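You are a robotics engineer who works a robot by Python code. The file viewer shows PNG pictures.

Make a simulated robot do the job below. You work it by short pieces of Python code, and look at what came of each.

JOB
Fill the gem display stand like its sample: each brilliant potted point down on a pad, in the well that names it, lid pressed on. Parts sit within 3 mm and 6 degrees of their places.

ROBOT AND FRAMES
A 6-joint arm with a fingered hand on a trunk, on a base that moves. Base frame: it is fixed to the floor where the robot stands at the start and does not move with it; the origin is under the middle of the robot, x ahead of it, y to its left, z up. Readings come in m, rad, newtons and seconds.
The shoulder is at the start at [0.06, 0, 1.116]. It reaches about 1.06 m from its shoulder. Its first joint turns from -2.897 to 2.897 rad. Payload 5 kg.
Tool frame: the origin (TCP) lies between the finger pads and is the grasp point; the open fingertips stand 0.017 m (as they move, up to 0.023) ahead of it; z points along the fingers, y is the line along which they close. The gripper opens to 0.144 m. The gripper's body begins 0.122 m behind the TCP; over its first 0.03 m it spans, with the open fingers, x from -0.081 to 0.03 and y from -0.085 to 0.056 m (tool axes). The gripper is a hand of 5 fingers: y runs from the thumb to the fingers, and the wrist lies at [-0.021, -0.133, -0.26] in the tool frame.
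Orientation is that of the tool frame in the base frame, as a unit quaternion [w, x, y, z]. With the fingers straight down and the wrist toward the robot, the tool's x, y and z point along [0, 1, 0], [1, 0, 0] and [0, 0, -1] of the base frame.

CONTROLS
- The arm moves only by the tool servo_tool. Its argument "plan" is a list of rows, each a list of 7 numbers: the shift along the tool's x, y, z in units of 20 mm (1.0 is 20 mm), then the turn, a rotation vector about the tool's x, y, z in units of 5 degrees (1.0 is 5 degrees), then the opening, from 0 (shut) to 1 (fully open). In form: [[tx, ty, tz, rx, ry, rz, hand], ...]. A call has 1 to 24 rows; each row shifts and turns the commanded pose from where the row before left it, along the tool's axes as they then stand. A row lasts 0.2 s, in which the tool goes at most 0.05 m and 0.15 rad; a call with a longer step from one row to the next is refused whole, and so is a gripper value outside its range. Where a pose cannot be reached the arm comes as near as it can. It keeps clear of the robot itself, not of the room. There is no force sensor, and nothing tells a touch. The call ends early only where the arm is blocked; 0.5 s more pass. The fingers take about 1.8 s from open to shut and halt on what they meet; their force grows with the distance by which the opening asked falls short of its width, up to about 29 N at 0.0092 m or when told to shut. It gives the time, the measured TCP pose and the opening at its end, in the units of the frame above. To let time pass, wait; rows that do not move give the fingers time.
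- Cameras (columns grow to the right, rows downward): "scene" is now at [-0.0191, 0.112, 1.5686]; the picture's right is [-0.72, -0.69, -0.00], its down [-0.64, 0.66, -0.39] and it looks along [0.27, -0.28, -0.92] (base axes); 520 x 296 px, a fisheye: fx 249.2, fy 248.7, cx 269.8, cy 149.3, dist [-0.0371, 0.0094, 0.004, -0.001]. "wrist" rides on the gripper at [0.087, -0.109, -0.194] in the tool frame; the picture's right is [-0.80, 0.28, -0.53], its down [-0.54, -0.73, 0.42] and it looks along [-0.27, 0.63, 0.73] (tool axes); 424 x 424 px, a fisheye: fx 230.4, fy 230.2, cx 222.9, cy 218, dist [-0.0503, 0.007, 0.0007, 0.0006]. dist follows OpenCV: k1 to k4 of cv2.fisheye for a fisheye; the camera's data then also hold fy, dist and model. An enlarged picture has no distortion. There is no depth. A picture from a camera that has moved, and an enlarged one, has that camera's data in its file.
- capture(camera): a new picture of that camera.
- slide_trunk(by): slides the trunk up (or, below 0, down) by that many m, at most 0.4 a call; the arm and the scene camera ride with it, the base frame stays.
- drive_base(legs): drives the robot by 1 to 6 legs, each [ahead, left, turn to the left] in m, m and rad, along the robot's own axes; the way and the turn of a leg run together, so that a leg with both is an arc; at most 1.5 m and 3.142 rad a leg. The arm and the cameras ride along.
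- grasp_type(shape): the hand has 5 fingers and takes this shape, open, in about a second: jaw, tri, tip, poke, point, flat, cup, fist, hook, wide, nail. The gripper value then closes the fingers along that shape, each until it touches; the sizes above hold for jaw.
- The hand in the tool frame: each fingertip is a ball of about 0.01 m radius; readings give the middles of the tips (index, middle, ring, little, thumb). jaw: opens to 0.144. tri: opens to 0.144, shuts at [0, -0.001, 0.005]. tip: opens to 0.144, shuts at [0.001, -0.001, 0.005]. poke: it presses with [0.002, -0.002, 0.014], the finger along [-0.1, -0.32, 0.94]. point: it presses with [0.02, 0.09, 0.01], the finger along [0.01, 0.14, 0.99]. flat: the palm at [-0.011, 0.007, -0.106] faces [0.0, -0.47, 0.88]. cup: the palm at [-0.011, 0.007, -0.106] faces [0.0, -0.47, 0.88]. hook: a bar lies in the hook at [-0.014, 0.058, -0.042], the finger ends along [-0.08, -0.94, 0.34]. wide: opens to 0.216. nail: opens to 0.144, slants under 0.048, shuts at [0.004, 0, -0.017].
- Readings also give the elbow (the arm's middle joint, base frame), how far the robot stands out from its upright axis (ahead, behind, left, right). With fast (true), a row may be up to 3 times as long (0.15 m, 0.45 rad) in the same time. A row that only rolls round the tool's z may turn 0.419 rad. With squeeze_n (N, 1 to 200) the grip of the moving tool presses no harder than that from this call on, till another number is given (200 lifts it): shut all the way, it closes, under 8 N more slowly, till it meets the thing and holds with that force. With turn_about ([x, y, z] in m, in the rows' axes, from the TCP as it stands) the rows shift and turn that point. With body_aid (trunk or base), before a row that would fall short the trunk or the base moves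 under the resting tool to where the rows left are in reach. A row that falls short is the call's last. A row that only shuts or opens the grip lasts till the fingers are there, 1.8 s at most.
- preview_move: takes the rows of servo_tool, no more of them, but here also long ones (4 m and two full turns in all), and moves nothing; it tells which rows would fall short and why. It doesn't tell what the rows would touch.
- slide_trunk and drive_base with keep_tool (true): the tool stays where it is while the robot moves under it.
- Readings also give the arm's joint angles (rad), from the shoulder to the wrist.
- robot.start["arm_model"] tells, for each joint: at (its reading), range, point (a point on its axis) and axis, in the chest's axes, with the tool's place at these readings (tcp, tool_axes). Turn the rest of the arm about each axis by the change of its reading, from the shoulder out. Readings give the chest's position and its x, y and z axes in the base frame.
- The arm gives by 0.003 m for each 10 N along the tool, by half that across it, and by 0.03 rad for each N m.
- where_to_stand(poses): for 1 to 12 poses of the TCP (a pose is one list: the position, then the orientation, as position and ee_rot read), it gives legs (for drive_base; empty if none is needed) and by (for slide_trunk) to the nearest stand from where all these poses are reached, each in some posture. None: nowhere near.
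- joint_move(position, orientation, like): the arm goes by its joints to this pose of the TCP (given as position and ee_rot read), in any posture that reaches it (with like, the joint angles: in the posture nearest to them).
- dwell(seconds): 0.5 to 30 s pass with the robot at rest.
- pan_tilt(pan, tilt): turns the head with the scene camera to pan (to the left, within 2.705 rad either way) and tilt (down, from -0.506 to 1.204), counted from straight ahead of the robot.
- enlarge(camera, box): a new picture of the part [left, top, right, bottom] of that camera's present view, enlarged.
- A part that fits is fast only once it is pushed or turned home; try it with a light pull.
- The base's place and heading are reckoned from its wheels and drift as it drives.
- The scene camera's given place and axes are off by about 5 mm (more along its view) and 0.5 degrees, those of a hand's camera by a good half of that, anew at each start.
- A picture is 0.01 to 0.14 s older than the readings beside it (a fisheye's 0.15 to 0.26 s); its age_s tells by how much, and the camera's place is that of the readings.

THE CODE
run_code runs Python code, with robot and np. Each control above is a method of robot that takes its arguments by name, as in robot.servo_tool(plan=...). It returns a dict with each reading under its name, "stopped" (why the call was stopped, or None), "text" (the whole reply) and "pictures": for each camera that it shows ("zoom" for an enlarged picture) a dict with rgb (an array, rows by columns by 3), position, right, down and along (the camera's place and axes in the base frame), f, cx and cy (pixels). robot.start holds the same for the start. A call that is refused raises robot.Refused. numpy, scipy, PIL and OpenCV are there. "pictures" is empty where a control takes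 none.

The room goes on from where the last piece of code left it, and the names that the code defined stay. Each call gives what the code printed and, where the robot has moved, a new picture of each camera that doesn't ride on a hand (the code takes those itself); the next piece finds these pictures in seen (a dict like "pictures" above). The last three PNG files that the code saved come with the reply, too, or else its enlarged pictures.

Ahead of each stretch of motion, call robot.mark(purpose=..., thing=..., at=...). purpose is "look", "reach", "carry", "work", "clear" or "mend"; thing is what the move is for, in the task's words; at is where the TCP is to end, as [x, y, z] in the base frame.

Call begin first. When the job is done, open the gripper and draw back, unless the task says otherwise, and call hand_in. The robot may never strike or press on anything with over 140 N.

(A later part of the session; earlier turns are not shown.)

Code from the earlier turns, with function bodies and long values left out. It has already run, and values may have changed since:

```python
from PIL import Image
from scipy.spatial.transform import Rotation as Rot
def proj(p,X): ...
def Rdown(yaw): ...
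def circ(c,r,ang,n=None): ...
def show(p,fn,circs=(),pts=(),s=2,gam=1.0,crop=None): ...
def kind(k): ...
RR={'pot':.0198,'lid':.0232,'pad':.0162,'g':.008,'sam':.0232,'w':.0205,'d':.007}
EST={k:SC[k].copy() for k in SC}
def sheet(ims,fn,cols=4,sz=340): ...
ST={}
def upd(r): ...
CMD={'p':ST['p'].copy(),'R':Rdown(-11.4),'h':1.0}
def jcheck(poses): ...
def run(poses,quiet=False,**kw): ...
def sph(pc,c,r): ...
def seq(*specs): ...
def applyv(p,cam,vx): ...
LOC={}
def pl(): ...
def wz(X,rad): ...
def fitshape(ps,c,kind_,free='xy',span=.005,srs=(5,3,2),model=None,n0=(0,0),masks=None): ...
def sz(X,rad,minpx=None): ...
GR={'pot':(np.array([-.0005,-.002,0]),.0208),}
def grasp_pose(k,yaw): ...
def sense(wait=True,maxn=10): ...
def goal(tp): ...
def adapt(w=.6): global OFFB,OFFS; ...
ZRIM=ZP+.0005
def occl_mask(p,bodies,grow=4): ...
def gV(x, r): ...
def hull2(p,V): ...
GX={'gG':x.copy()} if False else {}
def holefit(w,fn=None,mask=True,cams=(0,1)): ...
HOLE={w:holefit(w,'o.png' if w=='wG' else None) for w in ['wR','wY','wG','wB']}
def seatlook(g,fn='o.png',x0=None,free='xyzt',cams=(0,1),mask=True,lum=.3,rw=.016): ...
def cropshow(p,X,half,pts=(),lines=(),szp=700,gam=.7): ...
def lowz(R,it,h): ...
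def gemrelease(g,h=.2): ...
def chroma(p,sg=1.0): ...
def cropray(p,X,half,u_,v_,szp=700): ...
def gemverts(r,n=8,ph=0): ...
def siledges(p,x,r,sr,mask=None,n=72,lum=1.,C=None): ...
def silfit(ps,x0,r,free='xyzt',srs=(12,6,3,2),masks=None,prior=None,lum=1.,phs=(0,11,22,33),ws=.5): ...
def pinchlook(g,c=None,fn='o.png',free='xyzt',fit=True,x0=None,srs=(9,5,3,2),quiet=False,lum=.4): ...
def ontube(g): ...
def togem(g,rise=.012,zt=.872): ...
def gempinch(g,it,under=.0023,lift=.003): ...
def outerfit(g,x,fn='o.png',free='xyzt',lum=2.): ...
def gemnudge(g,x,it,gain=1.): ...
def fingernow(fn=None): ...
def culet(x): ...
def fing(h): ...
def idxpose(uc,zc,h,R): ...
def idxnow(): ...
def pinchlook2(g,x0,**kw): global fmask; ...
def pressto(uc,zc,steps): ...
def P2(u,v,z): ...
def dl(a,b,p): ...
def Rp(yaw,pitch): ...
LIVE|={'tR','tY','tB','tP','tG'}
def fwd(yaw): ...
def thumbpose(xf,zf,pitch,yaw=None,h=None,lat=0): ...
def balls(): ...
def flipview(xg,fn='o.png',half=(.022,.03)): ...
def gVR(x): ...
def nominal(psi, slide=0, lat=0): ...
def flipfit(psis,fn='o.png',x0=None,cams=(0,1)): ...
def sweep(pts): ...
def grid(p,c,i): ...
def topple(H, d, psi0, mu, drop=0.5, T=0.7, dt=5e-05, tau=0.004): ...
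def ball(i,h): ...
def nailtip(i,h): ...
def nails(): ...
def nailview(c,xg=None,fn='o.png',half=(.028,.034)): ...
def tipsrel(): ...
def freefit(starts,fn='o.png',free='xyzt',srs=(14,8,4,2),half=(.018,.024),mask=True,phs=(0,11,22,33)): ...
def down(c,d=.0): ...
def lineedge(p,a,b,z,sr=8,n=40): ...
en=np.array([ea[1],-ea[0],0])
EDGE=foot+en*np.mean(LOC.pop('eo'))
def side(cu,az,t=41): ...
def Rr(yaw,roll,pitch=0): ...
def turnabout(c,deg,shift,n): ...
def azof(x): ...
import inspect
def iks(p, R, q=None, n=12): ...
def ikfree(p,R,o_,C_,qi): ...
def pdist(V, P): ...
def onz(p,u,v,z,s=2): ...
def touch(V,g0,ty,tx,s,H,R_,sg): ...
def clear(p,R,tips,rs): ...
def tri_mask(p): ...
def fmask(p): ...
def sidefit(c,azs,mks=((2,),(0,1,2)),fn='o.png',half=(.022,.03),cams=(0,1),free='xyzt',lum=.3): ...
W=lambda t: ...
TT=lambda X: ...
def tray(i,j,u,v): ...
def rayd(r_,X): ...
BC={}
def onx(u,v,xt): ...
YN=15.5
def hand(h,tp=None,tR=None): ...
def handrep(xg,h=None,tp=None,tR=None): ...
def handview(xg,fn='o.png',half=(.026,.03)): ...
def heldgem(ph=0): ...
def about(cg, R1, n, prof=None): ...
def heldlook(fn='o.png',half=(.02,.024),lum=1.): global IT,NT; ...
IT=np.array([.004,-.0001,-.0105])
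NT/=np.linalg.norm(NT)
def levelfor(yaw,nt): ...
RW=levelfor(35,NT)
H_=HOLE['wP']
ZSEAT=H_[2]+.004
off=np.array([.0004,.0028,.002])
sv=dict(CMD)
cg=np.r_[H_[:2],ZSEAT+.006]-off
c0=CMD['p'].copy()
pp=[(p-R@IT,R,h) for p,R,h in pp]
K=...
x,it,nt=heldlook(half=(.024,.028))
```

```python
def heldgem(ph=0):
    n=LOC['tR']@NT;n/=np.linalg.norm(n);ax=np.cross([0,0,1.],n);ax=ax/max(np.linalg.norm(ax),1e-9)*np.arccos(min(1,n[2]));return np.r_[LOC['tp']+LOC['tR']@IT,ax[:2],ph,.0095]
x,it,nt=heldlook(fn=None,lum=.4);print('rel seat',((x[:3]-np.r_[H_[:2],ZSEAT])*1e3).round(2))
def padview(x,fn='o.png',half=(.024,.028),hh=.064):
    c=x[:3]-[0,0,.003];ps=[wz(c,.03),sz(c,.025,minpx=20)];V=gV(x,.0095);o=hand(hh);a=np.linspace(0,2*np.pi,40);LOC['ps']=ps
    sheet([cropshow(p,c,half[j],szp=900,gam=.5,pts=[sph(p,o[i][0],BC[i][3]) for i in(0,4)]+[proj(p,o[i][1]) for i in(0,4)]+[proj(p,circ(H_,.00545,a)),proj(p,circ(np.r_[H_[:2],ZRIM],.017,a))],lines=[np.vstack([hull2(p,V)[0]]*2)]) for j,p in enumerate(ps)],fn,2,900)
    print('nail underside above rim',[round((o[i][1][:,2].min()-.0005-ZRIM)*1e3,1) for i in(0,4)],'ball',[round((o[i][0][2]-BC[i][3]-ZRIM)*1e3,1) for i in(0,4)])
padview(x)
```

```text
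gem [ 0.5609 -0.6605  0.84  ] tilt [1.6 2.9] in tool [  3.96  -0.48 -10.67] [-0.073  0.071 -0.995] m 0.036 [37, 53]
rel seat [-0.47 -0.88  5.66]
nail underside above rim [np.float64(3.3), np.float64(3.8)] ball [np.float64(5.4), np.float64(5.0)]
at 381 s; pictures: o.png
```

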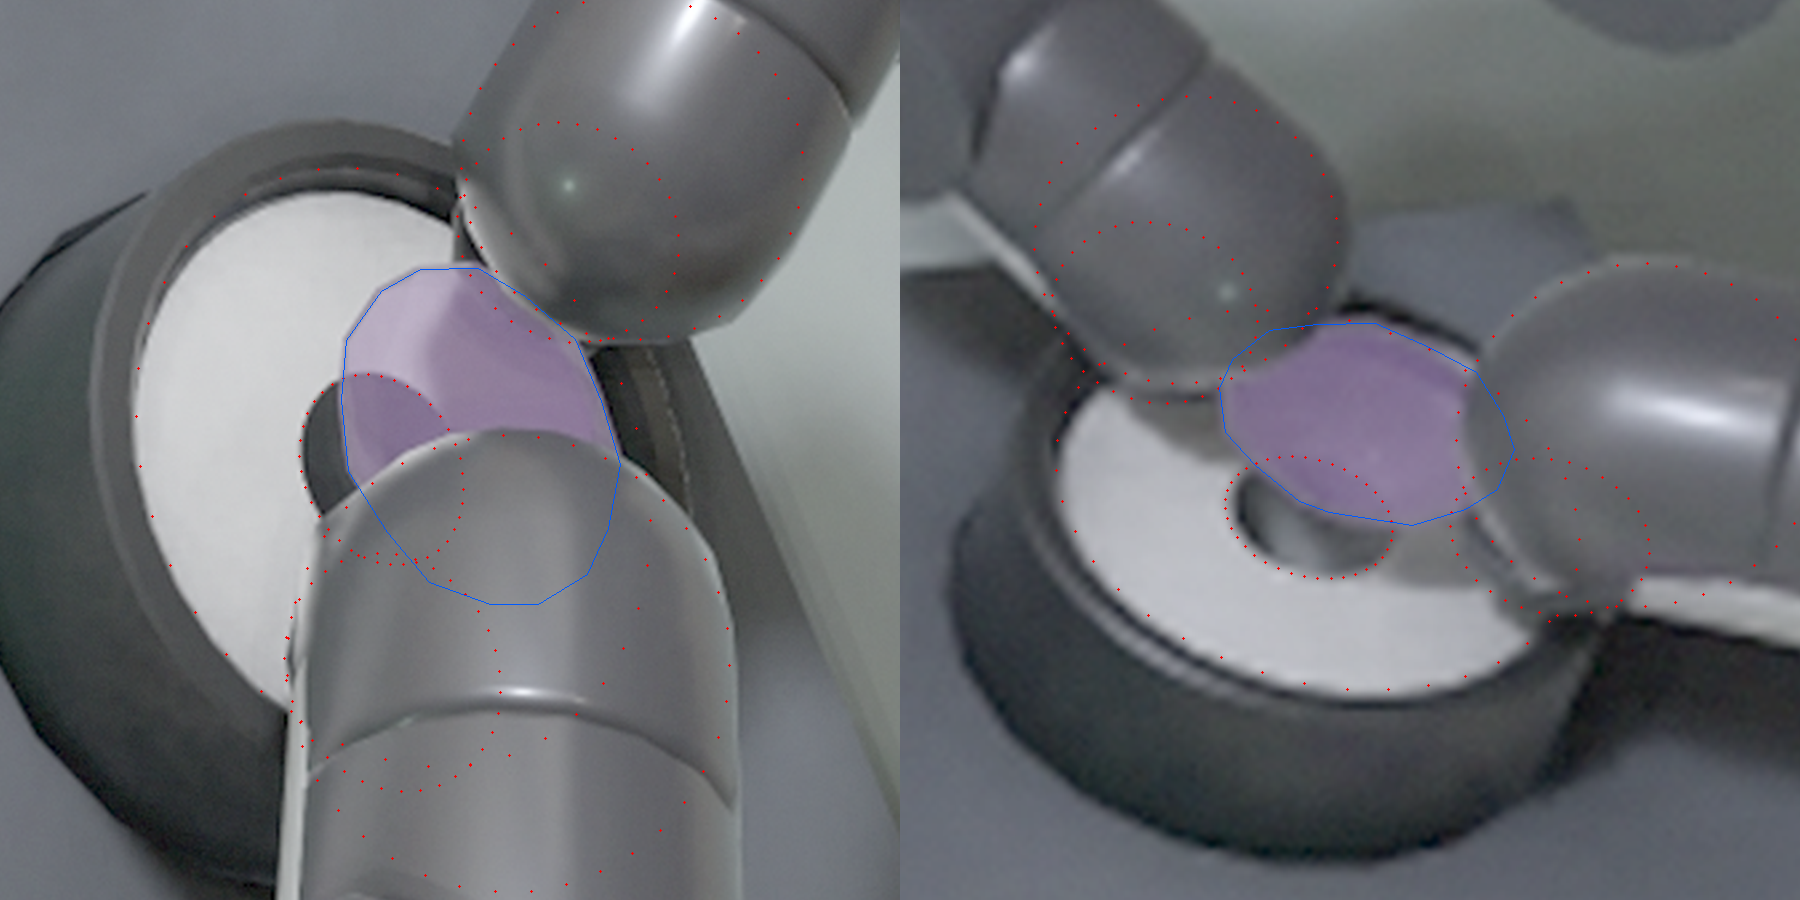

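```python
IT=np.array([.004,-.0003,-.0106]);NT=np.array([-.05,.066,-1.]);NT/=np.linalg.norm(NT)
RW=levelfor(35,NT);RW=(CMD['R']@LOC['tR'].T)@RW;RW=Rot.from_matrix(RW).as_matrix()
d=np.r_[H_[:2],ZSEAT+.002]-(LOC['tp']+LOC['tR']@IT);print(d*1e3)
pp=about([d*[.7,.7,.35],d*[1,1,.75],d],RW,3,(.6,1,1));run(pp);sense()
x,it,nt=heldlook(fn=None,lum=.4);print('rel seat',((x[:3]-np.r_[H_[:2],ZSEAT])*1e3).round(2),'by hand',((LOC['tp']+LOC['tR']@IT-np.r_[H_[:2],ZSEAT])*1e3).round(2))
padview(x)
```

```text
[ 0.34162  0.73948 -3.59553]
t 381.5 pos [ 0.5645 -0.664   0.826 ] err mm [-0.   1.   1.5] rot err deg [ 0.36  0.08 -0.06] w 0.0099 J [0.703, 0.202, 0.0, 1.988, 0.508, 1.232, -2.349] chest z 0.9458
  tips [[0.0038, 0.0154, -0.016], [-0.0117, -0.0053, -0.0757], [-0.0355, -0.0076, -0.0866], [-0.0511, -0.0098, -0.0953], [0.0032, -0.0163, -0.0187]]
scene lm {'dR': 0.1, 'dY': 0.05, 'dG': 0.05, 'dB': 0.12, 'dP': 0.08, 'lid1': 0.14, 'lid2': 0.07, 'lid3': 0.08, 'lid4': 0.08}
true-read mm [-0.12  1.1   0.19] true-cmd mm [-0.24  2.01  1.82] rot true-cmd [ 0.31 -0.01 -0.25] true [ 0.56428 -0.663    0.82629]
gem [ 0.5608 -0.6599  0.8366] tilt [ 0.3 -0.3] in tool [  4.05  -0.35 -10.61] [-0.051  0.059 -0.997] m 0.041 [31, 51]
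rel seat [-0.53 -0.2   2.34] by hand [-0.46 -0.21  2.33]
nail underside above rim [np.float64(0.2), np.float64(0.1)] ball [np.float64(2.5), np.float64(1.5)]
at 382 s; pictures: scene, o.png
```

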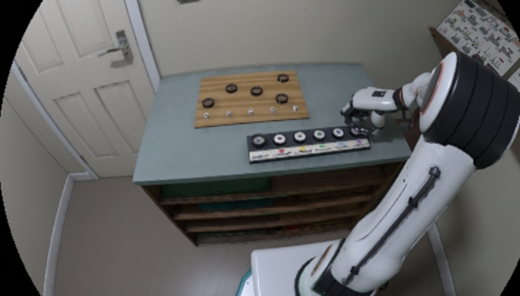

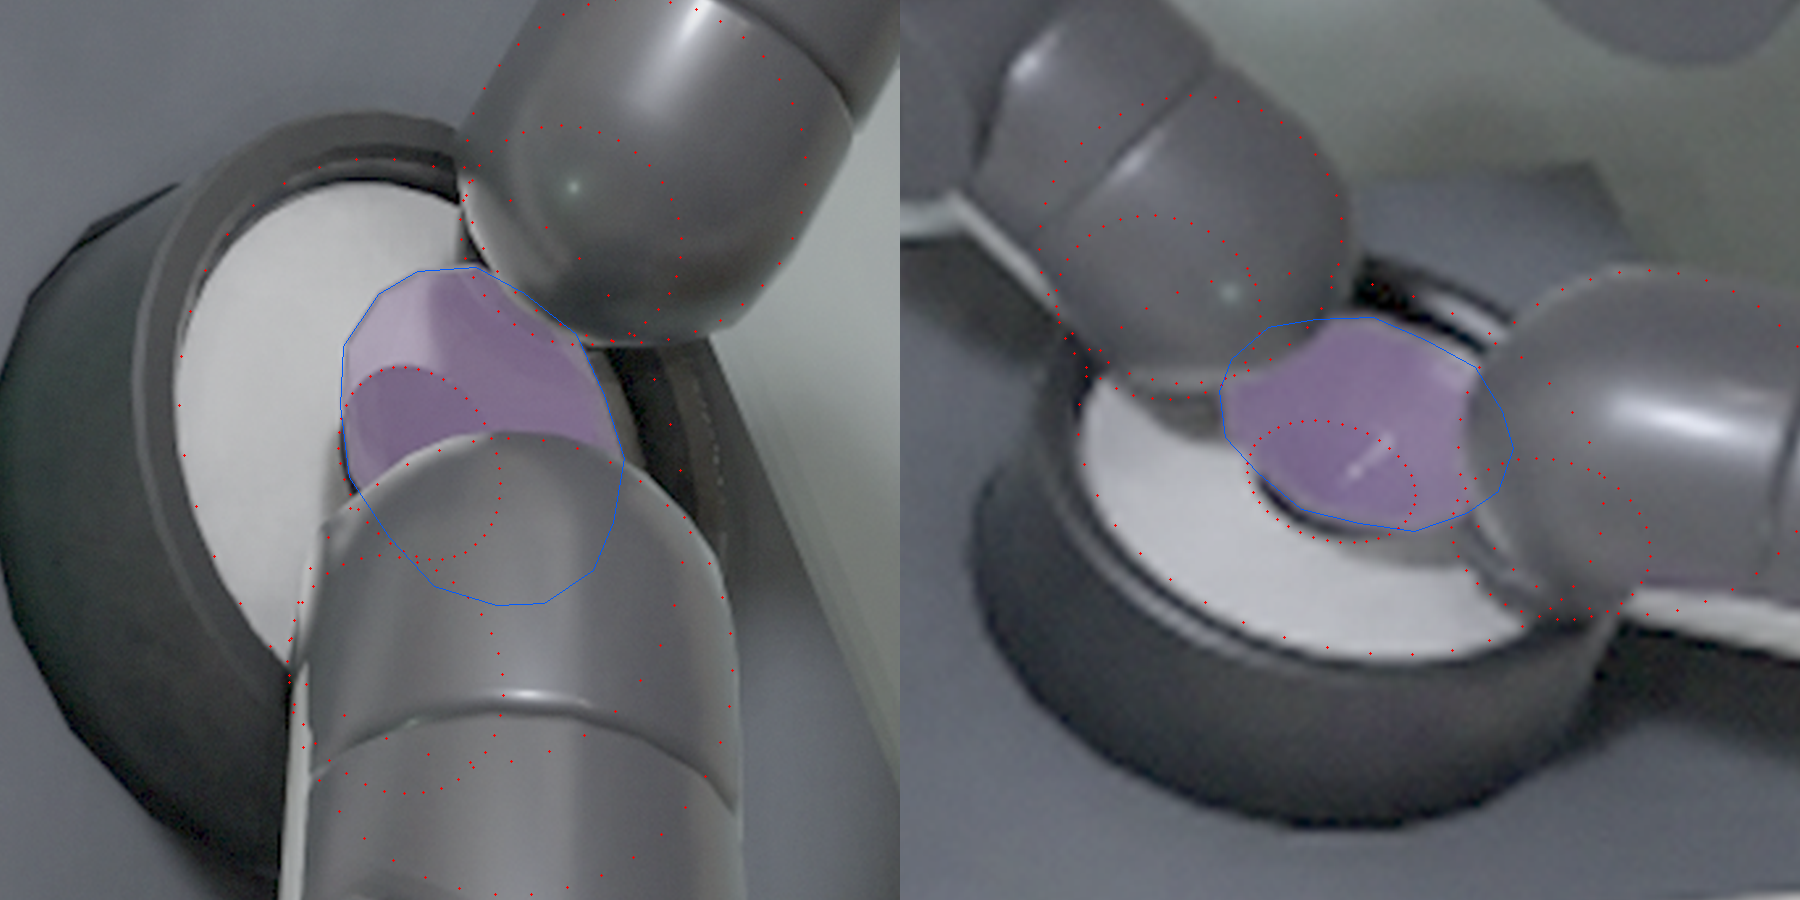

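```python
d=np.array([.00045,.0002,-.0009]);run(about([d],CMD['R'],1,(1,)));sense()
print('by hand',((LOC['tp']+LOC['tR']@IT-np.r_[H_[:2],ZSEAT])*1e3).round(2),ST['r']['fingertips'])
x,it,nt=heldlook(fn=None,lum=.4);padview(x)
```

```text
t 382.6 pos [ 0.565  -0.6624  0.8257] err mm [0.  2.4 2.1] rot err deg [ 0.36  0.08 -0.06] w 0.0099 J [0.7, 0.204, 0.0, 1.986, 0.51, 1.229, -2.347] chest z 0.9458
  tips [[0.0038, 0.0154, -0.016], [-0.0117, -0.0053, -0.0757], [-0.0355, -0.0076, -0.0866], [-0.0511, -0.0098, -0.0953], [0.0032, -0.0163, -0.0187]]
scene lm {'dR': 0.09, 'dY': 0.05, 'dG': 0.05, 'dB': 0.12, 'dP': 0.07, 'lid1': 0.14, 'lid2': 0.07, 'lid3': 0.08, 'lid4': 0.09}
true-read mm [ 0.51  0.15 -0.34] true-cmd mm [0.63 2.56 1.79] rot true-cmd [ 0.33  0.01 -0.23] true [ 0.56561 -0.66225  0.82536]
by hand [0.87 0.53 1.41] [[0.0038, 0.0154, -0.016], [-0.0117, -0.0053, -0.0757], [-0.0355, -0.0076, -0.0866], [-0.0511, -0.0098, -0.0953], [0.0032, -0.0163, -0.0187]]
gem [ 0.5622 -0.6591  0.8356] tilt [ 0.9 -0.8] in tool [  4.04  -0.25 -10.48] [-0.053  0.045 -0.998] m 0.038 [36, 53]
nail underside above rim [np.float64(-0.7), np.float64(-0.8)] ball [np.float64(1.6), np.float64(0.5)]
at 383 s; pictures: scene, o.png
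```

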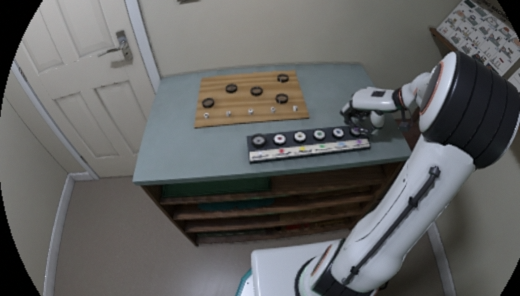

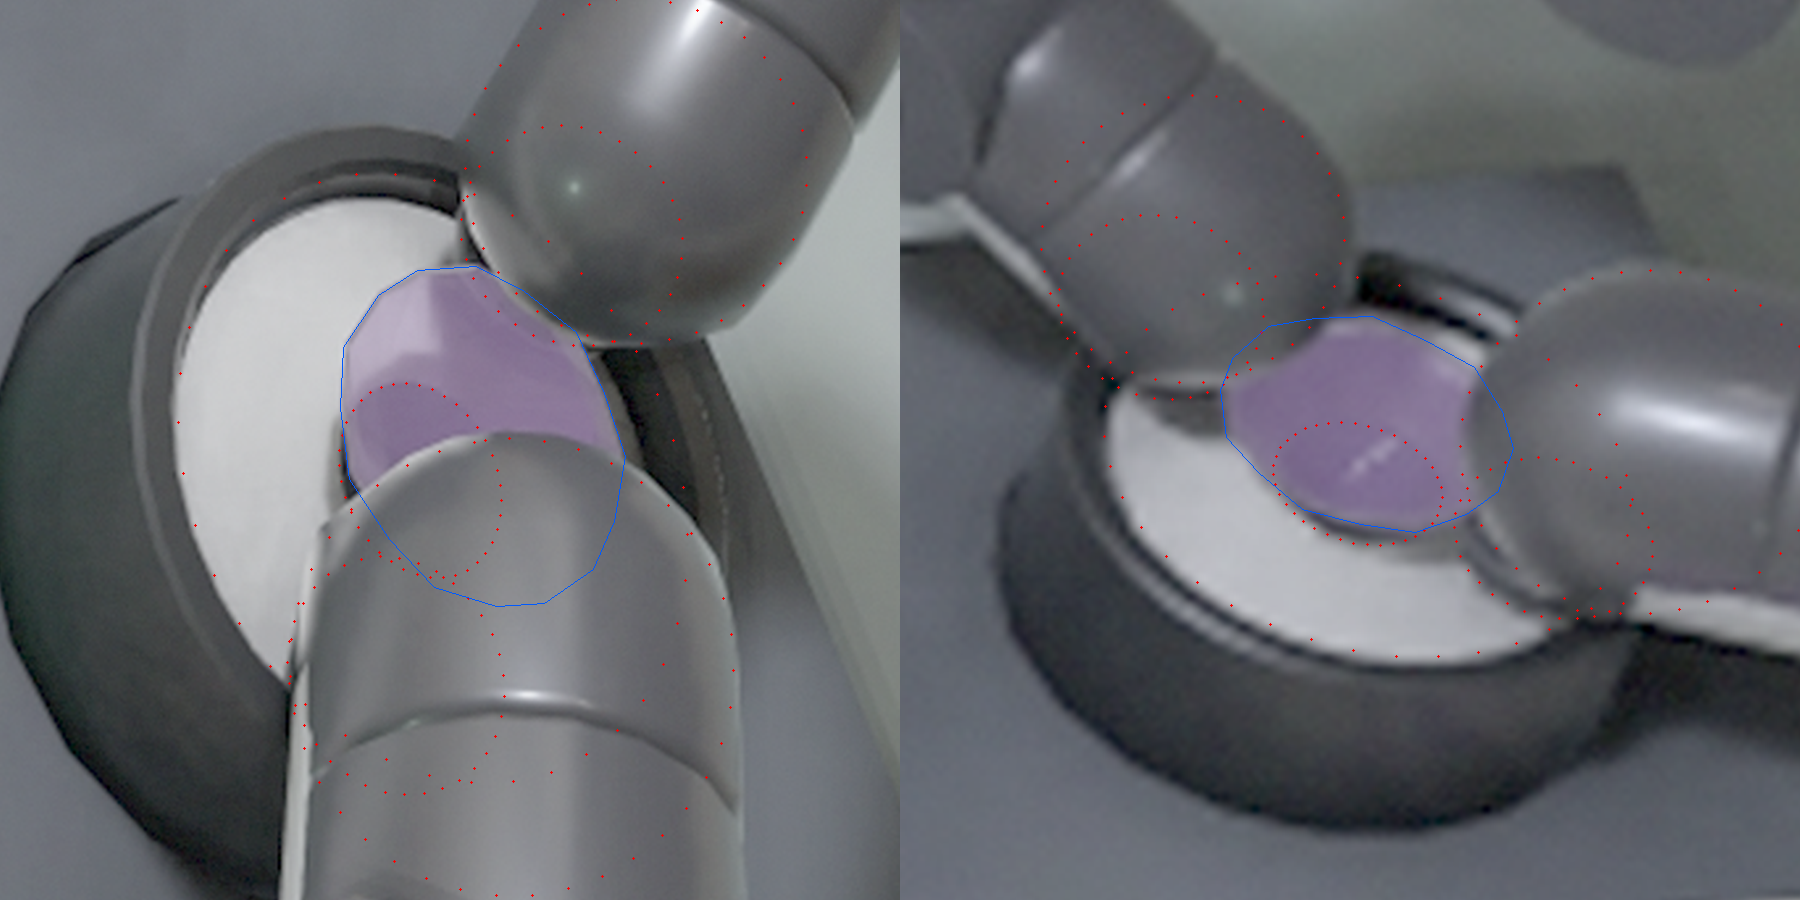

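```python
d=np.array([-.0006,-.00035,-.0003]);run(about([d],CMD['R'],1,(1,)));sense()
print('by hand',((LOC['tp']+LOC['tR']@IT-np.r_[H_[:2],ZSEAT])*1e3).round(2),ST['r']['fingertips'])
x,it,nt=heldlook(fn=None,lum=.4);print('rel seat',((x[:3]-np.r_[H_[:2],ZSEAT])*1e3).round(2));padview(x)
```

```text
t 383.4 pos [ 0.5636 -0.662   0.8249] err mm [-0.8  3.2  1.6] rot err deg [ 0.36  0.08 -0.06] w 0.0099 J [0.702, 0.204, 0.0, 1.988, 0.511, 1.227, -2.349] chest z 0.9458
  tips [[0.0038, 0.0154, -0.016], [-0.0117, -0.0053, -0.0757], [-0.0355, -0.0076, -0.0866], [-0.0511, -0.0098, -0.0953], [0.0032, -0.0163, -0.0187]]
scene lm {'dR': 0.1, 'dY': 0.05, 'dG': 0.05, 'dB': 0.13, 'dP': 0.08, 'lid1': 0.14, 'lid2': 0.07, 'lid3': 0.09, 'lid4': 0.1}
true-read mm [ 1.63 -0.22 -0.02] true-cmd mm [0.76 2.84 1.61] rot true-cmd [ 0.31  0.01 -0.23] true [ 0.56513 -0.66232  0.82488]
by hand [0.39 0.47 0.92] [[0.0038, 0.0154, -0.016], [-0.0117, -0.0053, -0.0757], [-0.0355, -0.0076, -0.0866], [-0.0511, -0.0098, -0.0953], [0.0032, -0.0163, -0.0187]]
gem [ 0.5621 -0.6592  0.8347] tilt [ 0.9 -0.3] in tool [  3.82  -0.03 -10.09] [-0.058  0.053 -0.997] m 0.042 [37, 52]
rel seat [0.76 0.48 0.44]
nail underside above rim [np.float64(-1.2), np.float64(-1.3)] ball [np.float64(1.1), np.float64(0.0)]
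at 384 s; pictures: scene, o.png
```

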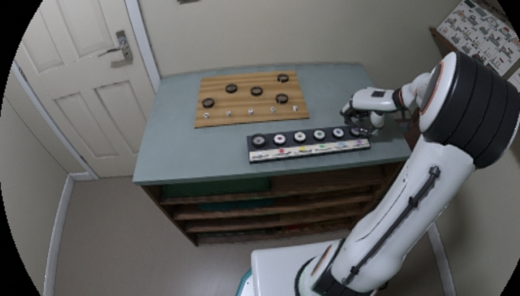

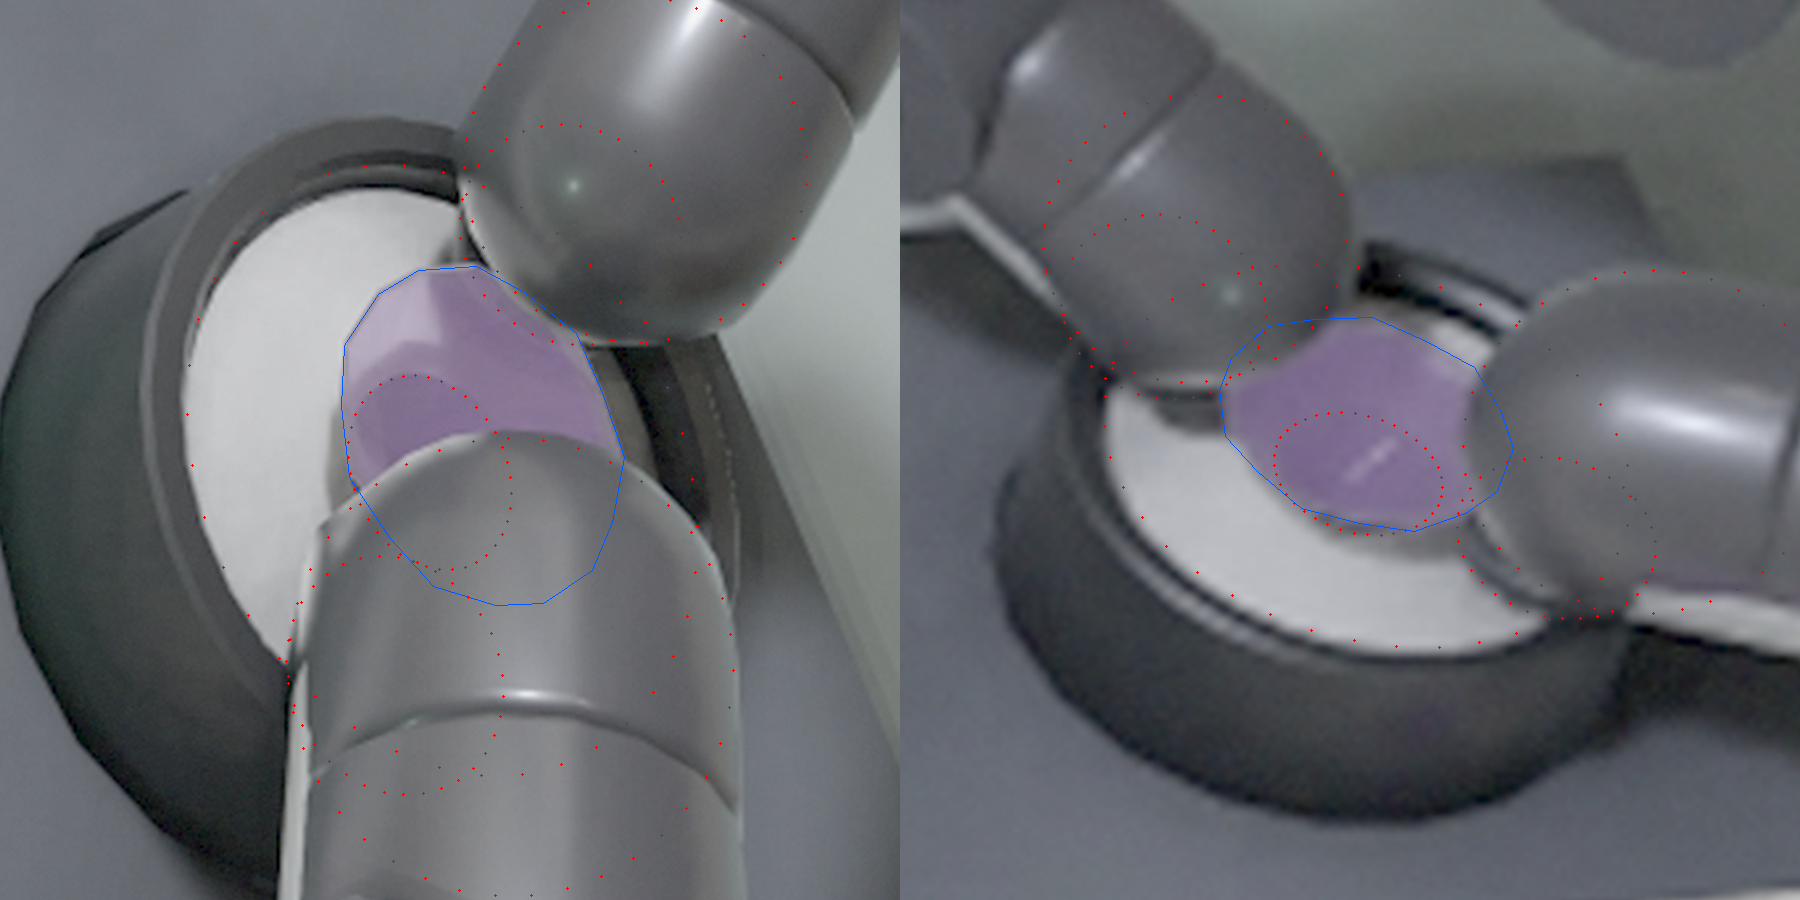

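```python
robot.mark(purpose='clear',thing='amethyst',at=(LOC['tp']+[0,0,.02]).tolist())
p0=CMD['p'].copy();R0=CMD['R'].copy()
run([(p0,R0,.075),(p0,R0,.1),(p0+[0,0,.0006],R0,.125)]);sense();print(ST['r']['fingertips'])
GX['gP']=np.r_[H_[:2],ZSEAT,0,0,0,.0095]
x=seatlook('gP',fn=None,lum=.5,rw=.016,mask=True);padview(x,hh=.125)
```

```text
t 385.4 pos [ 0.5632 -0.6631  0.8262] err mm [-1.2  2.1  2.3] rot err deg [ 0.36  0.08 -0.06] w 0.0181 J [0.703, 0.204, 0.0, 1.986, 0.51, 1.23, -2.351] chest z 0.9458
  tips [[0.0038, 0.0199, -0.0157], [-0.0124, -0.005, -0.0723], [-0.0356, -0.01, -0.0814], [-0.0522, -0.0123, -0.0905], [0.0029, -0.0212, -0.0182]]
scene lm {'dR': 0.11, 'dY': 0.06, 'dG': 0.07, 'dB': 0.11, 'dP': 0.11, 'lid1': 0.14, 'lid2': 0.06, 'lid3': 0.07, 'lid4': 0.13}
true-read mm [ 1.19 -0.3  -1.2 ] true-cmd mm [0.01 1.75 1.53] rot true-cmd [ 0.36  0.06 -0.24] true [ 0.56439 -0.6634   0.8254 ]
[[0.0032, 0.0201, -0.0145], [-0.0135, -0.005, -0.0686], [-0.0363, -0.0101, -0.0787], [-0.0521, -0.012, -0.0875], [0.0029, -0.0212, -0.0182]]
gP rel hole [-0.33  0.18  4.  ] tilt [1.  0.2] = 1.1 m 0.031 [72, 95]
nail underside above rim [np.float64(-0.4), np.float64(-1.0)] ball [np.float64(1.9), np.float64(0.3)]
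at 386 s; pictures: scene, o.png
```

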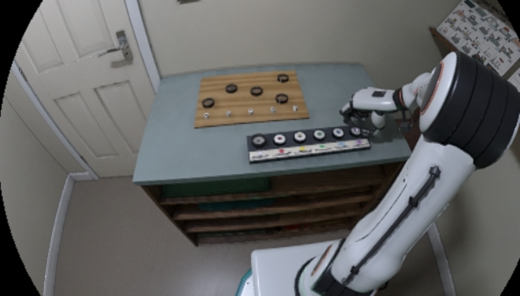

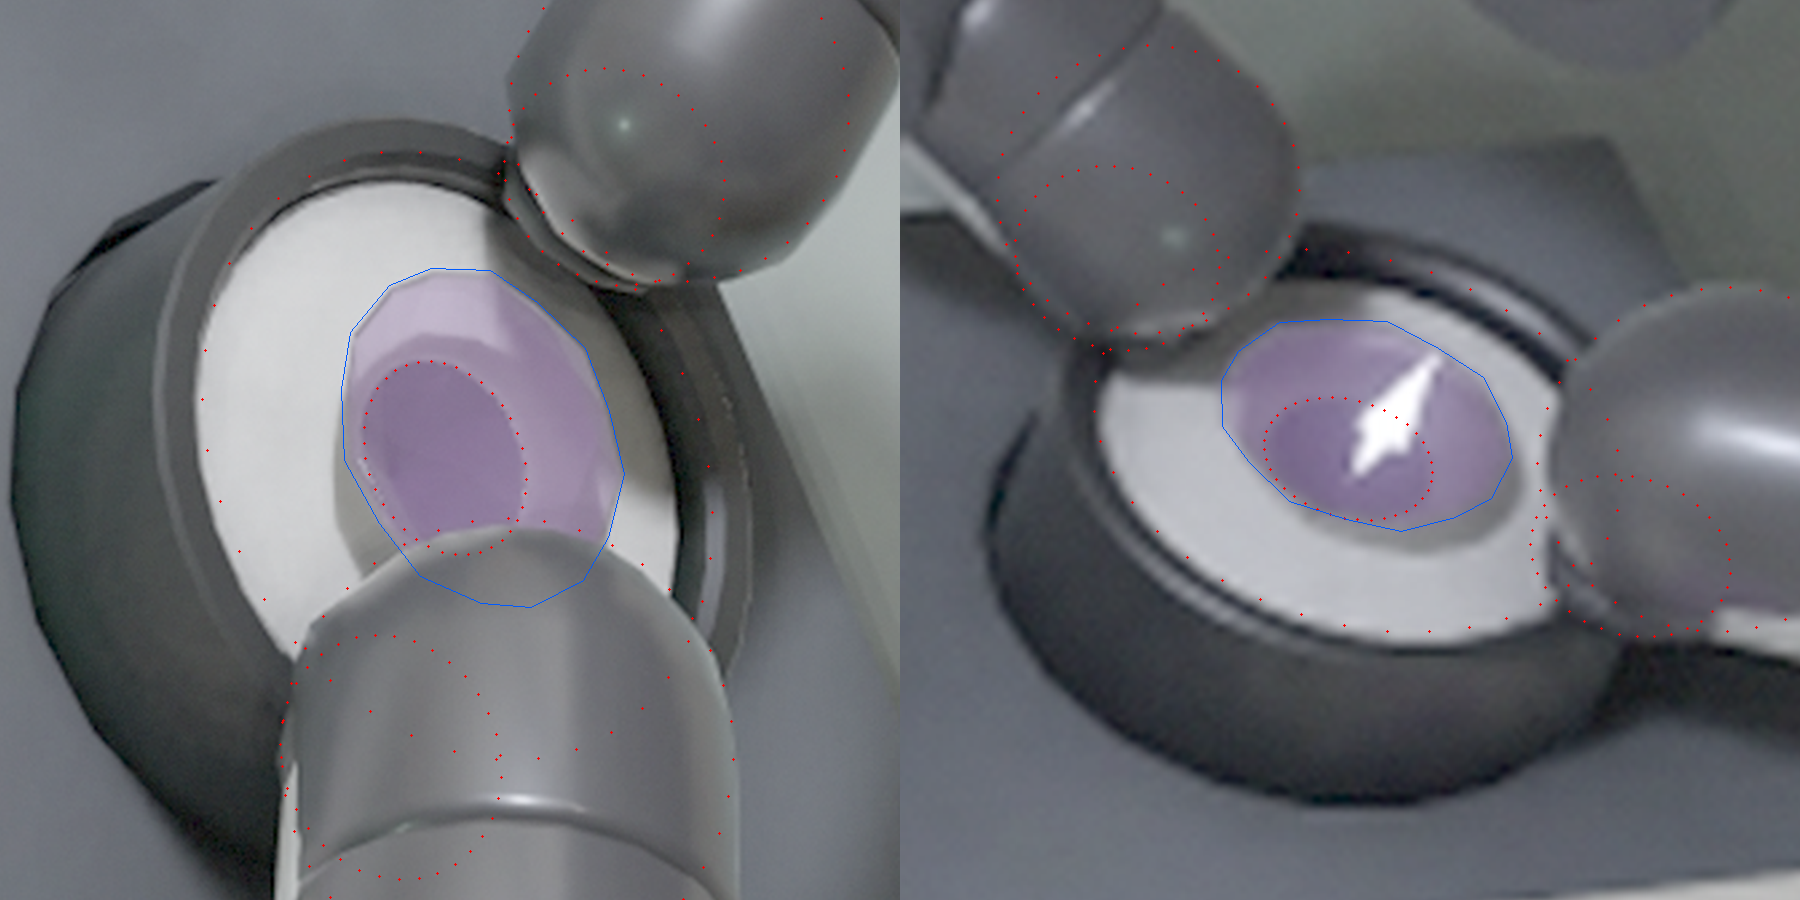

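```python
GP=x.copy()
p0=CMD['p'].copy();top=goal(np.array([.585,-.628,.872]))
robot.mark(purpose='clear',thing='amethyst',at=[.585,-.628,.872])
pp=seq(([p0+[0,0,.012]],dict(h1=.2,hspan=(.3,1),v=.005,vstart=.002,vend=.005,acc=.0015)),([p0+[.003,.004,.034],top],dict(R1=Rdown(24),h1=.6,v=.014,vstart=.008,vend=.008,acc=.003,rspan=(.1,1),hspan=(0,1))))
jcheck(pp);print(len(pp));run(pp,squeeze_n=200)
upd(robot.grasp_type(shape='tri'));CMD['h']=1.
sense(wait=False)
ims=[]
for g in('gP','gB','gG','gY'):
    try:
        xx=seatlook(g,fn='t.png',lum=.5,rw=.012,mask=False);ims.append(Image.open('t.png').copy())
    except Exception as e:print(g,e)
S=Image.new('RGB',(1400,700*len(ims)//2+350*(len(ims)%2)))
for i,im in enumerate(ims):S.paste(im.resize((700,350)),(i%2*700,i//2*350))
S.crop((0,0,1400,700)).save('t.png')
show(applyv(LOC['p'],'wrist',LOC['vx']),'a.png',s=2.2,gam=.6)
```

```text
ik err 0.0 min|J6| 1.12 max step 0.1 end [ 0.59  0.08  0.    2.    0.45  1.12 -1.93]
10
t 388.4 pos [ 0.584  -0.6286  0.873 ] err mm [-0.8  2.3  1.6] rot err deg [0.32 0.07 0.08] w 0.0926 J [0.585, 0.073, 0.0, 1.997, 0.45, 1.131, -1.92] chest z 0.9458
  tips [[0.0002, 0.0525, 0.0058], [-0.0124, -0.0056, -0.0676], [-0.0363, -0.0101, -0.0787], [-0.0511, -0.0126, -0.0884], [0.0018, -0.0525, 0.0042]]
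scene lm {'dR': 0.11, 'dY': 0.03, 'dG': 0.05, 'dB': 0.13, 'dP': 0.08, 'lid1': 0.16, 'lid2': 0.06, 'lid3': 0.09, 'lid4': 0.11}
true-read mm [1.06 0.24 0.01] true-cmd mm [0.16 2.5  1.86] rot true-cmd [ 0.31 -0.22 -0.12] true [ 0.58496 -0.62836  0.87321]
gP rel hole [-1.96  1.28  7.5 ] tilt [-0.3  0.2] = 0.3 m 0.056 [95, 67]
gB rel hole [-0.09  0.25  3.15] tilt [3.6 0.8] = 3.7 m 0.029 [96, 96]
gG rel hole [-0.23  0.02  2.61] tilt [1.7 3.4] = 3.8 m 0.024 [96, 96]
gY rel hole [-0.07 -0.02  3.52] tilt [-2.7  3.3] = 4.3 m 0.02 [94, 96]
at 398 s; pictures: scene, t.png, a.png
```

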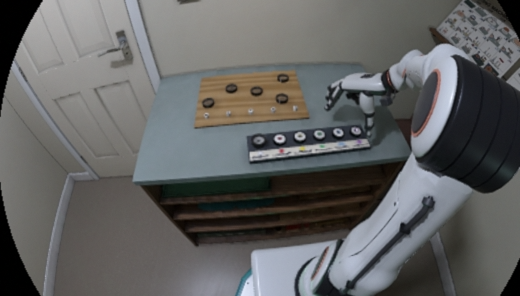

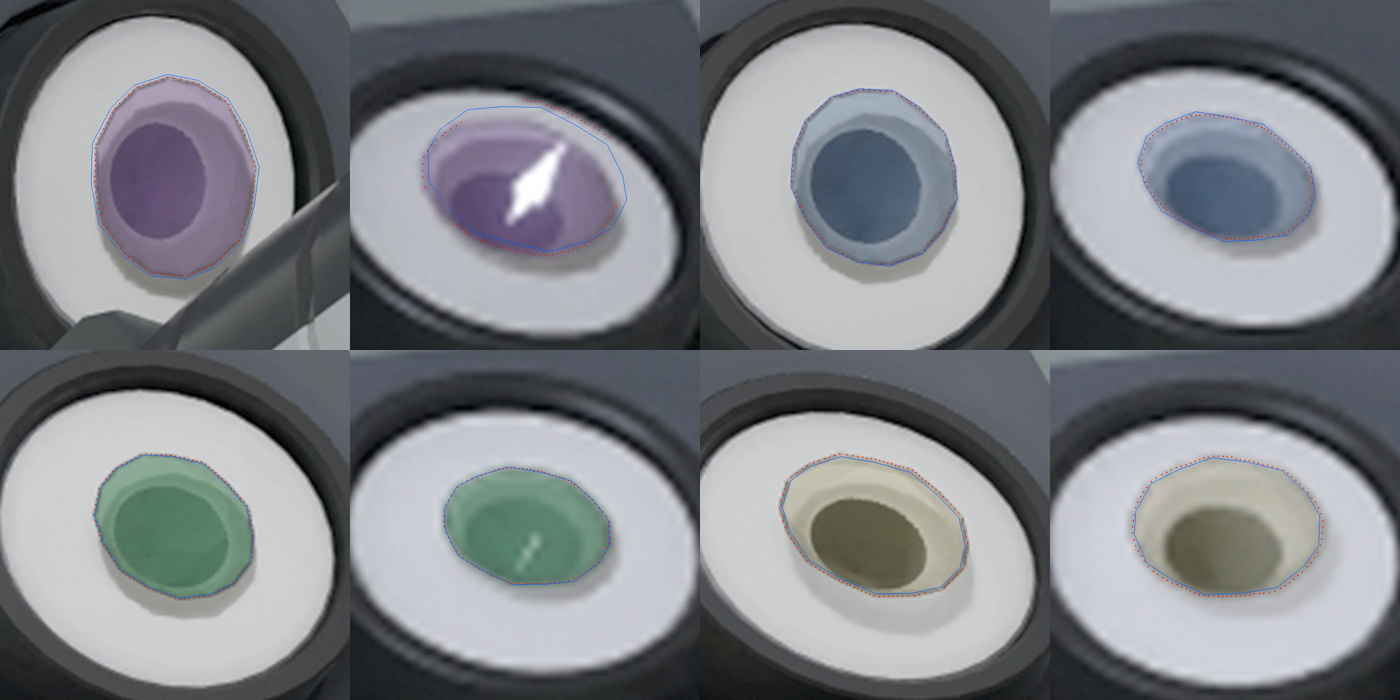

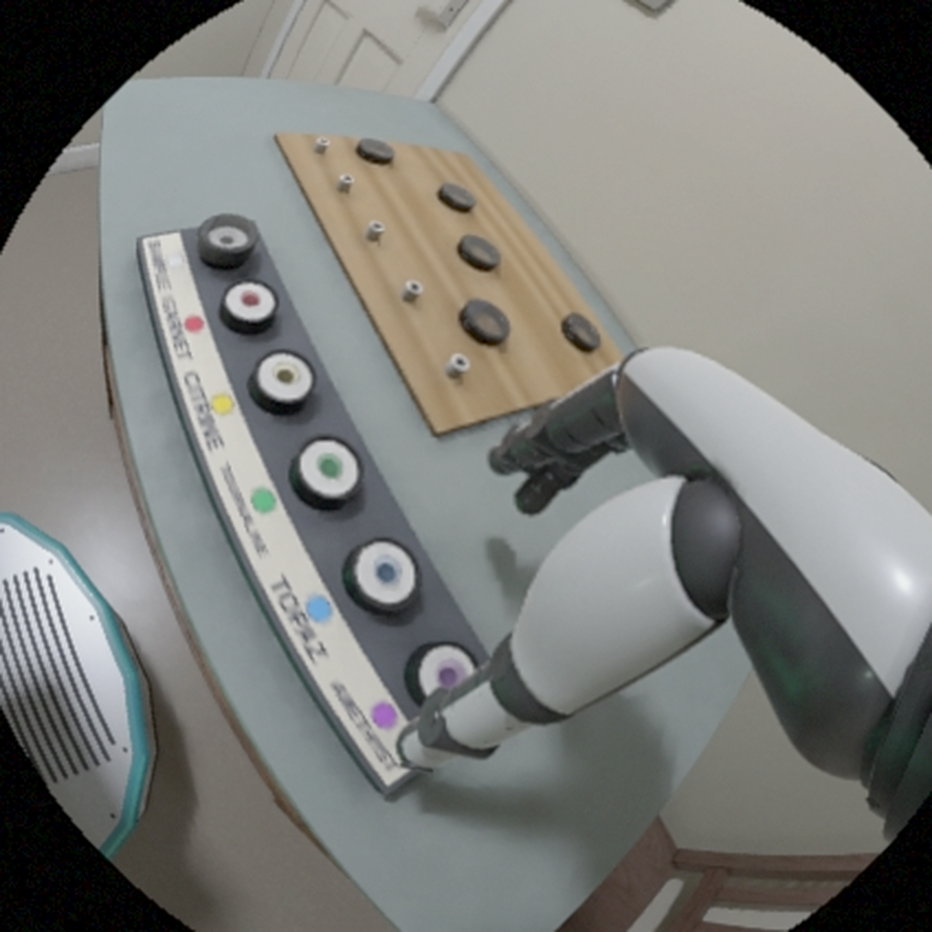

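```python
xx=seatlook('gP',fn=None,lum=.5,rw=.012,mask=False,cams=(0,),x0=GP,free='xyt')
try: xx=seatlook('gR',fn=None,lum=.5,rw=.012,mask=False)
except Exception as e:print(e)
print({k:EST[k].round(4) for k in EST if k[:3] in('lid','sam') or k[:4]=='potw'})
ims=[]
for c in(EST['sample']-[0,0,.008],EST['lid4']-[0,0,.005],EST['potwR']-[0,0,.004]):
    for p in(wz(c,.03),sz(c,.03,minpx=24)):ims.append(cropshow(p,c,.029,szp=620,gam=.45))
sheet([ims[i] for i in(0,2,4,1,3,5)],'a.png',3,620)
```

```text
gP rel hole [-0.32  0.29  4.  ] tilt [0.9 0.5] = 1.0 m 0.028 [96]
gR rel hole [-0.28  0.32  1.96] tilt [3.1 4.1] = 5.1 m 0.024 [96, 96]
{'lid1': array([ 0.8555, -0.216 ,  0.821 ]), 'lid2': array([ 0.9099, -0.3147,  0.821 ]), 'lid3': array([ 0.8623, -0.4034,  0.821 ]), 'lid4': array([ 0.7927, -0.4807,  0.821 ]), 'lid5': array([ 0.9134, -0.5274,  0.821 ]), 'sample': array([ 0.6121, -0.3451,  0.8377]), 'potwR': array([ 0.601 , -0.4072,  0.8318]), 'potwY': array([ 0.5923, -0.4701,  0.8318]), 'potwG': array([ 0.5816, -0.5325,  0.8318]), 'potwB': array([ 0.572 , -0.5964,  0.8318]), 'potwP': array([ 0.5616, -0.6595,  0.8318])}
at 403 s; pictures: a.png
```

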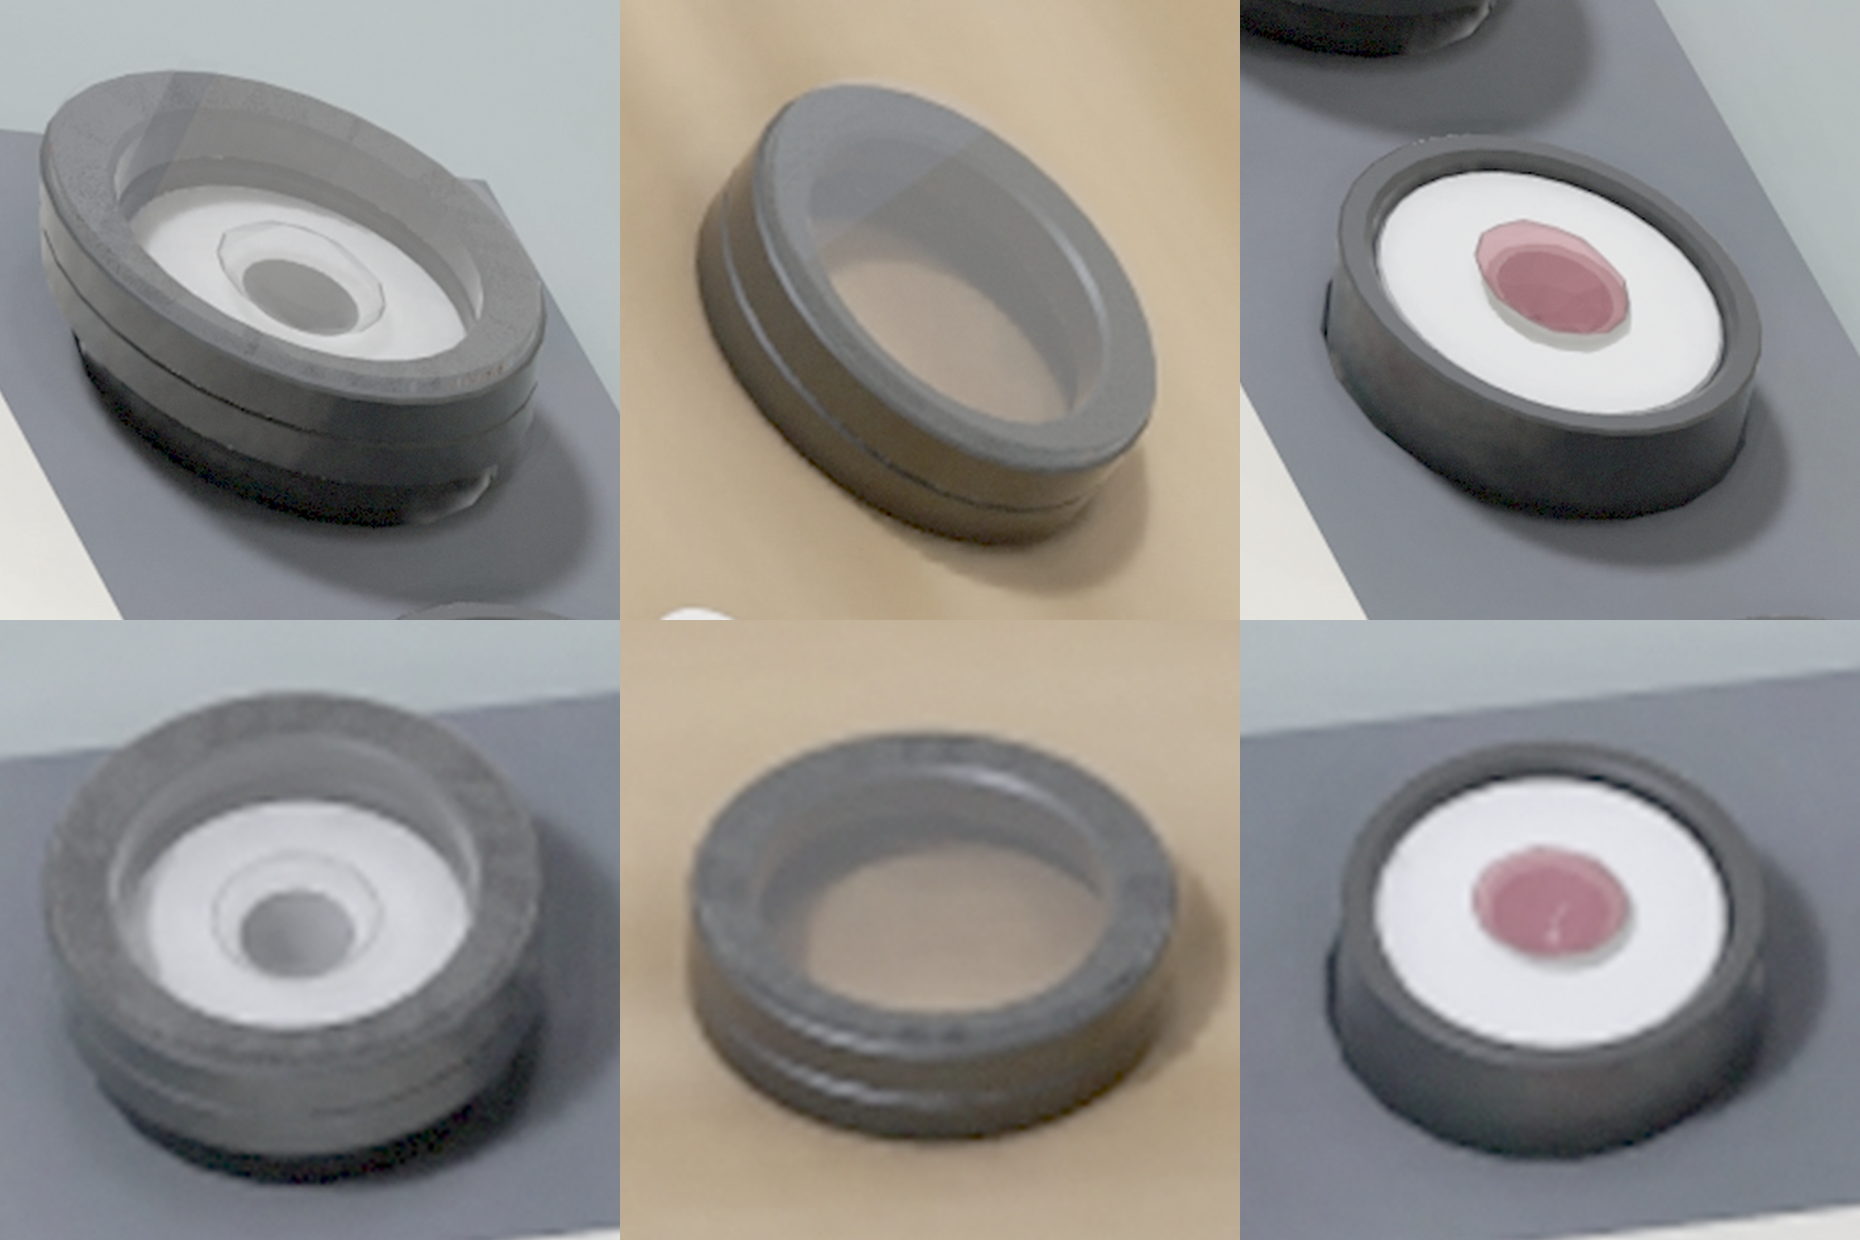

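```python
GR['lid']=(np.array([0,.0005,0]),.0173)
def tripts(h):
    y=.0105+.072*h;return np.array([[.0124,y,.0057],[-.0125,y,.0053],[.0005,-y-.0005,.0037]])
for k in('lid4','lid5','lid3','lid2','lid1'):
    for yaw in(15,22,30):
        tg=grasp_pose(k,yaw);P=tg+tripts(.42)@Rdown(yaw).T
        cl=min((np.linalg.norm((P-EST[t])[:,:2],axis=1).min()-.011-RR[kind(t)],t) for t in LIVE if t!=k and kind(t) in('t','lid'))
        q,e=iks(tg,Rdown(yaw));print(k,yaw,round(cl[0]*1e3,1),cl[1],q.round(2),round(e,4))
for w in('wP','wR'):
    q,e=iks(EST['pot'+w]+[0,0,.012],Rdown(22));print(w,q.round(2),e)
```

```text
lid4 15 15.1 tG [ 0.08  0.35  0.    1.76  0.47  0.64 -1.17] 0.0
lid4 22 14.0 tG [ 0.1   0.38  0.    1.71  0.51  0.74 -1.36] 0.0
lid4 30 14.7 tG [ 0.12  0.42  0.    1.66  0.5   0.86 -1.54] 0.0
lid5 15 64.0 lid4 [ 0.1   0.71  0.    1.2   0.28  0.84 -1.07] 0.0
lid5 22 68.2 lid4 [ 0.12  0.75  0.    1.14  0.31  0.95 -1.25] 0.0
lid5 30 73.4 lid4 [ 0.13  0.8   0.    1.05  0.31  1.08 -1.43] 0.0
lid3 15 33.0 lid2 [-0.08  0.49  0.    1.55  0.3   0.62 -0.87] 0.0
lid3 22 29.5 lid2 [-0.06  0.52  0.    1.51  0.38  0.71 -1.09] 0.0
lid3 30 26.5 lid2 [-0.03  0.55  0.    1.46  0.42  0.82 -1.3 ] 0.0
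lid2 15 44.3 lid3 [-0.23  0.61  0.    1.36  0.1   0.64 -0.58] 0.0
lid2 22 39.7 lid3 [-0.21  0.63  0.    1.33  0.22  0.7  -0.82] 0.0
lid2 30 34.8 lid3 [-0.18  0.67  0.    1.27  0.3   0.8  -1.06] 0.0
lid1 15 22.5 tY [-0.4   0.49  0.    1.55 -0.05  0.53 -0.25] 0.0
lid1 22 26.9 tY [-0.38  0.51  0.    1.53  0.13  0.56 -0.55] 0.0
lid1 30 32.4 tY [-0.35  0.53  0.    1.49  0.27  0.64 -0.85] 0.0
wP [ 0.67  0.11  0.    2.03  0.49  1.1  -2.01] 9.956752400719892e-09
wR [ 0.06 -0.18  0.    2.34  0.58  0.65 -1.37] 9.779315706786566e-09
at 403 s; pictures: none, as the robot has not moved
```

```python
def lidsight(k,yaw):
    tg=grasp_pose(k,yaw);LIVE.discard(k);sense();adapt()
    c=EST[k];ps=[wz(c-[0,0,.005],.034),sz(c-[0,0,.005],.04)];x,e,m=fitshape(ps,c,'lid',span=.002)
    print(k,'moved',((x[:3]-c)*1e3).round(2),round(m,3),[sum(map(len,q)) for q in e],'hand off',((LOC['tp']-tg)*1e3).round(1))
    if m<.12:EST[k]=x[:3].copy()
    T=np.array(ST['r']['fingertips']);sheet([show(p,None,pts=ee+[sph(p,LOC['tp']+LOC['tR']@T[i],.01) for i in(0,1,4)],gam=.6,s=1.6) for p,ee in zip(ps,e)],'o.png',2,700)
k='lid4';yaw=22;tg=grasp_pose(k,yaw);robot.mark(purpose='reach',thing='lid',at=tg.tolist());hv=goal(tg)+[0,0,.016]
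u=(hv-CMD['p'])*[1,1,0];u/=np.linalg.norm(u)
pp=seq(([np.r_[(hv-u*.012)[:2],.874],hv+[0,0,.012]],dict(R1=Rdown(yaw),h1=.42,v=.038,vstart=.014,vend=.009,acc=.009,blend=.03,hspan=(0,.75))),([hv],dict(v=.007,vstart=.007,vend=.004,acc=.002)))
jcheck(pp);print(len(pp));run(pp);lidsight(k,yaw)
```

```text
ik err 0.0 min|J6| 0.77 max step 0.09 end [ 0.11  0.37  0.    1.7   0.47  0.77 -1.34]
13
t 405.8 pos [ 0.791  -0.4801  0.8446] err mm [-0.6  3.5  2.8] rot err deg [0.   0.   0.17] w 0.0602 J [0.101, 0.361, 0.0, 1.696, 0.463, 0.777, -1.333] chest z 0.9458
  tips [[0.0129, 0.0398, 0.0064], [-0.0121, 0.0401, 0.0053], [-0.0349, -0.0106, -0.079], [-0.0512, -0.0108, -0.0876], [0.0002, -0.0426, 0.0047]]
scene lm {'dR': 0.1, 'dY': 0.03, 'dG': 0.05, 'dB': 0.14, 'lid1': 0.03, 'lid2': 0.03, 'lid3': 0.04}
true-read mm [ 1.11 -0.41 -0.59] true-cmd mm [0.43 3.14 2.2 ] rot true-cmd [-0.06 -0.09  0.12] true [ 0.79201 -0.48041  0.84401]
lid4 moved [ 0.01 -0.22  0.  ] 0.043 [76, 68] hand off [-0.2  0.4 17.2]
at 406 s; pictures: scene, o.png
```

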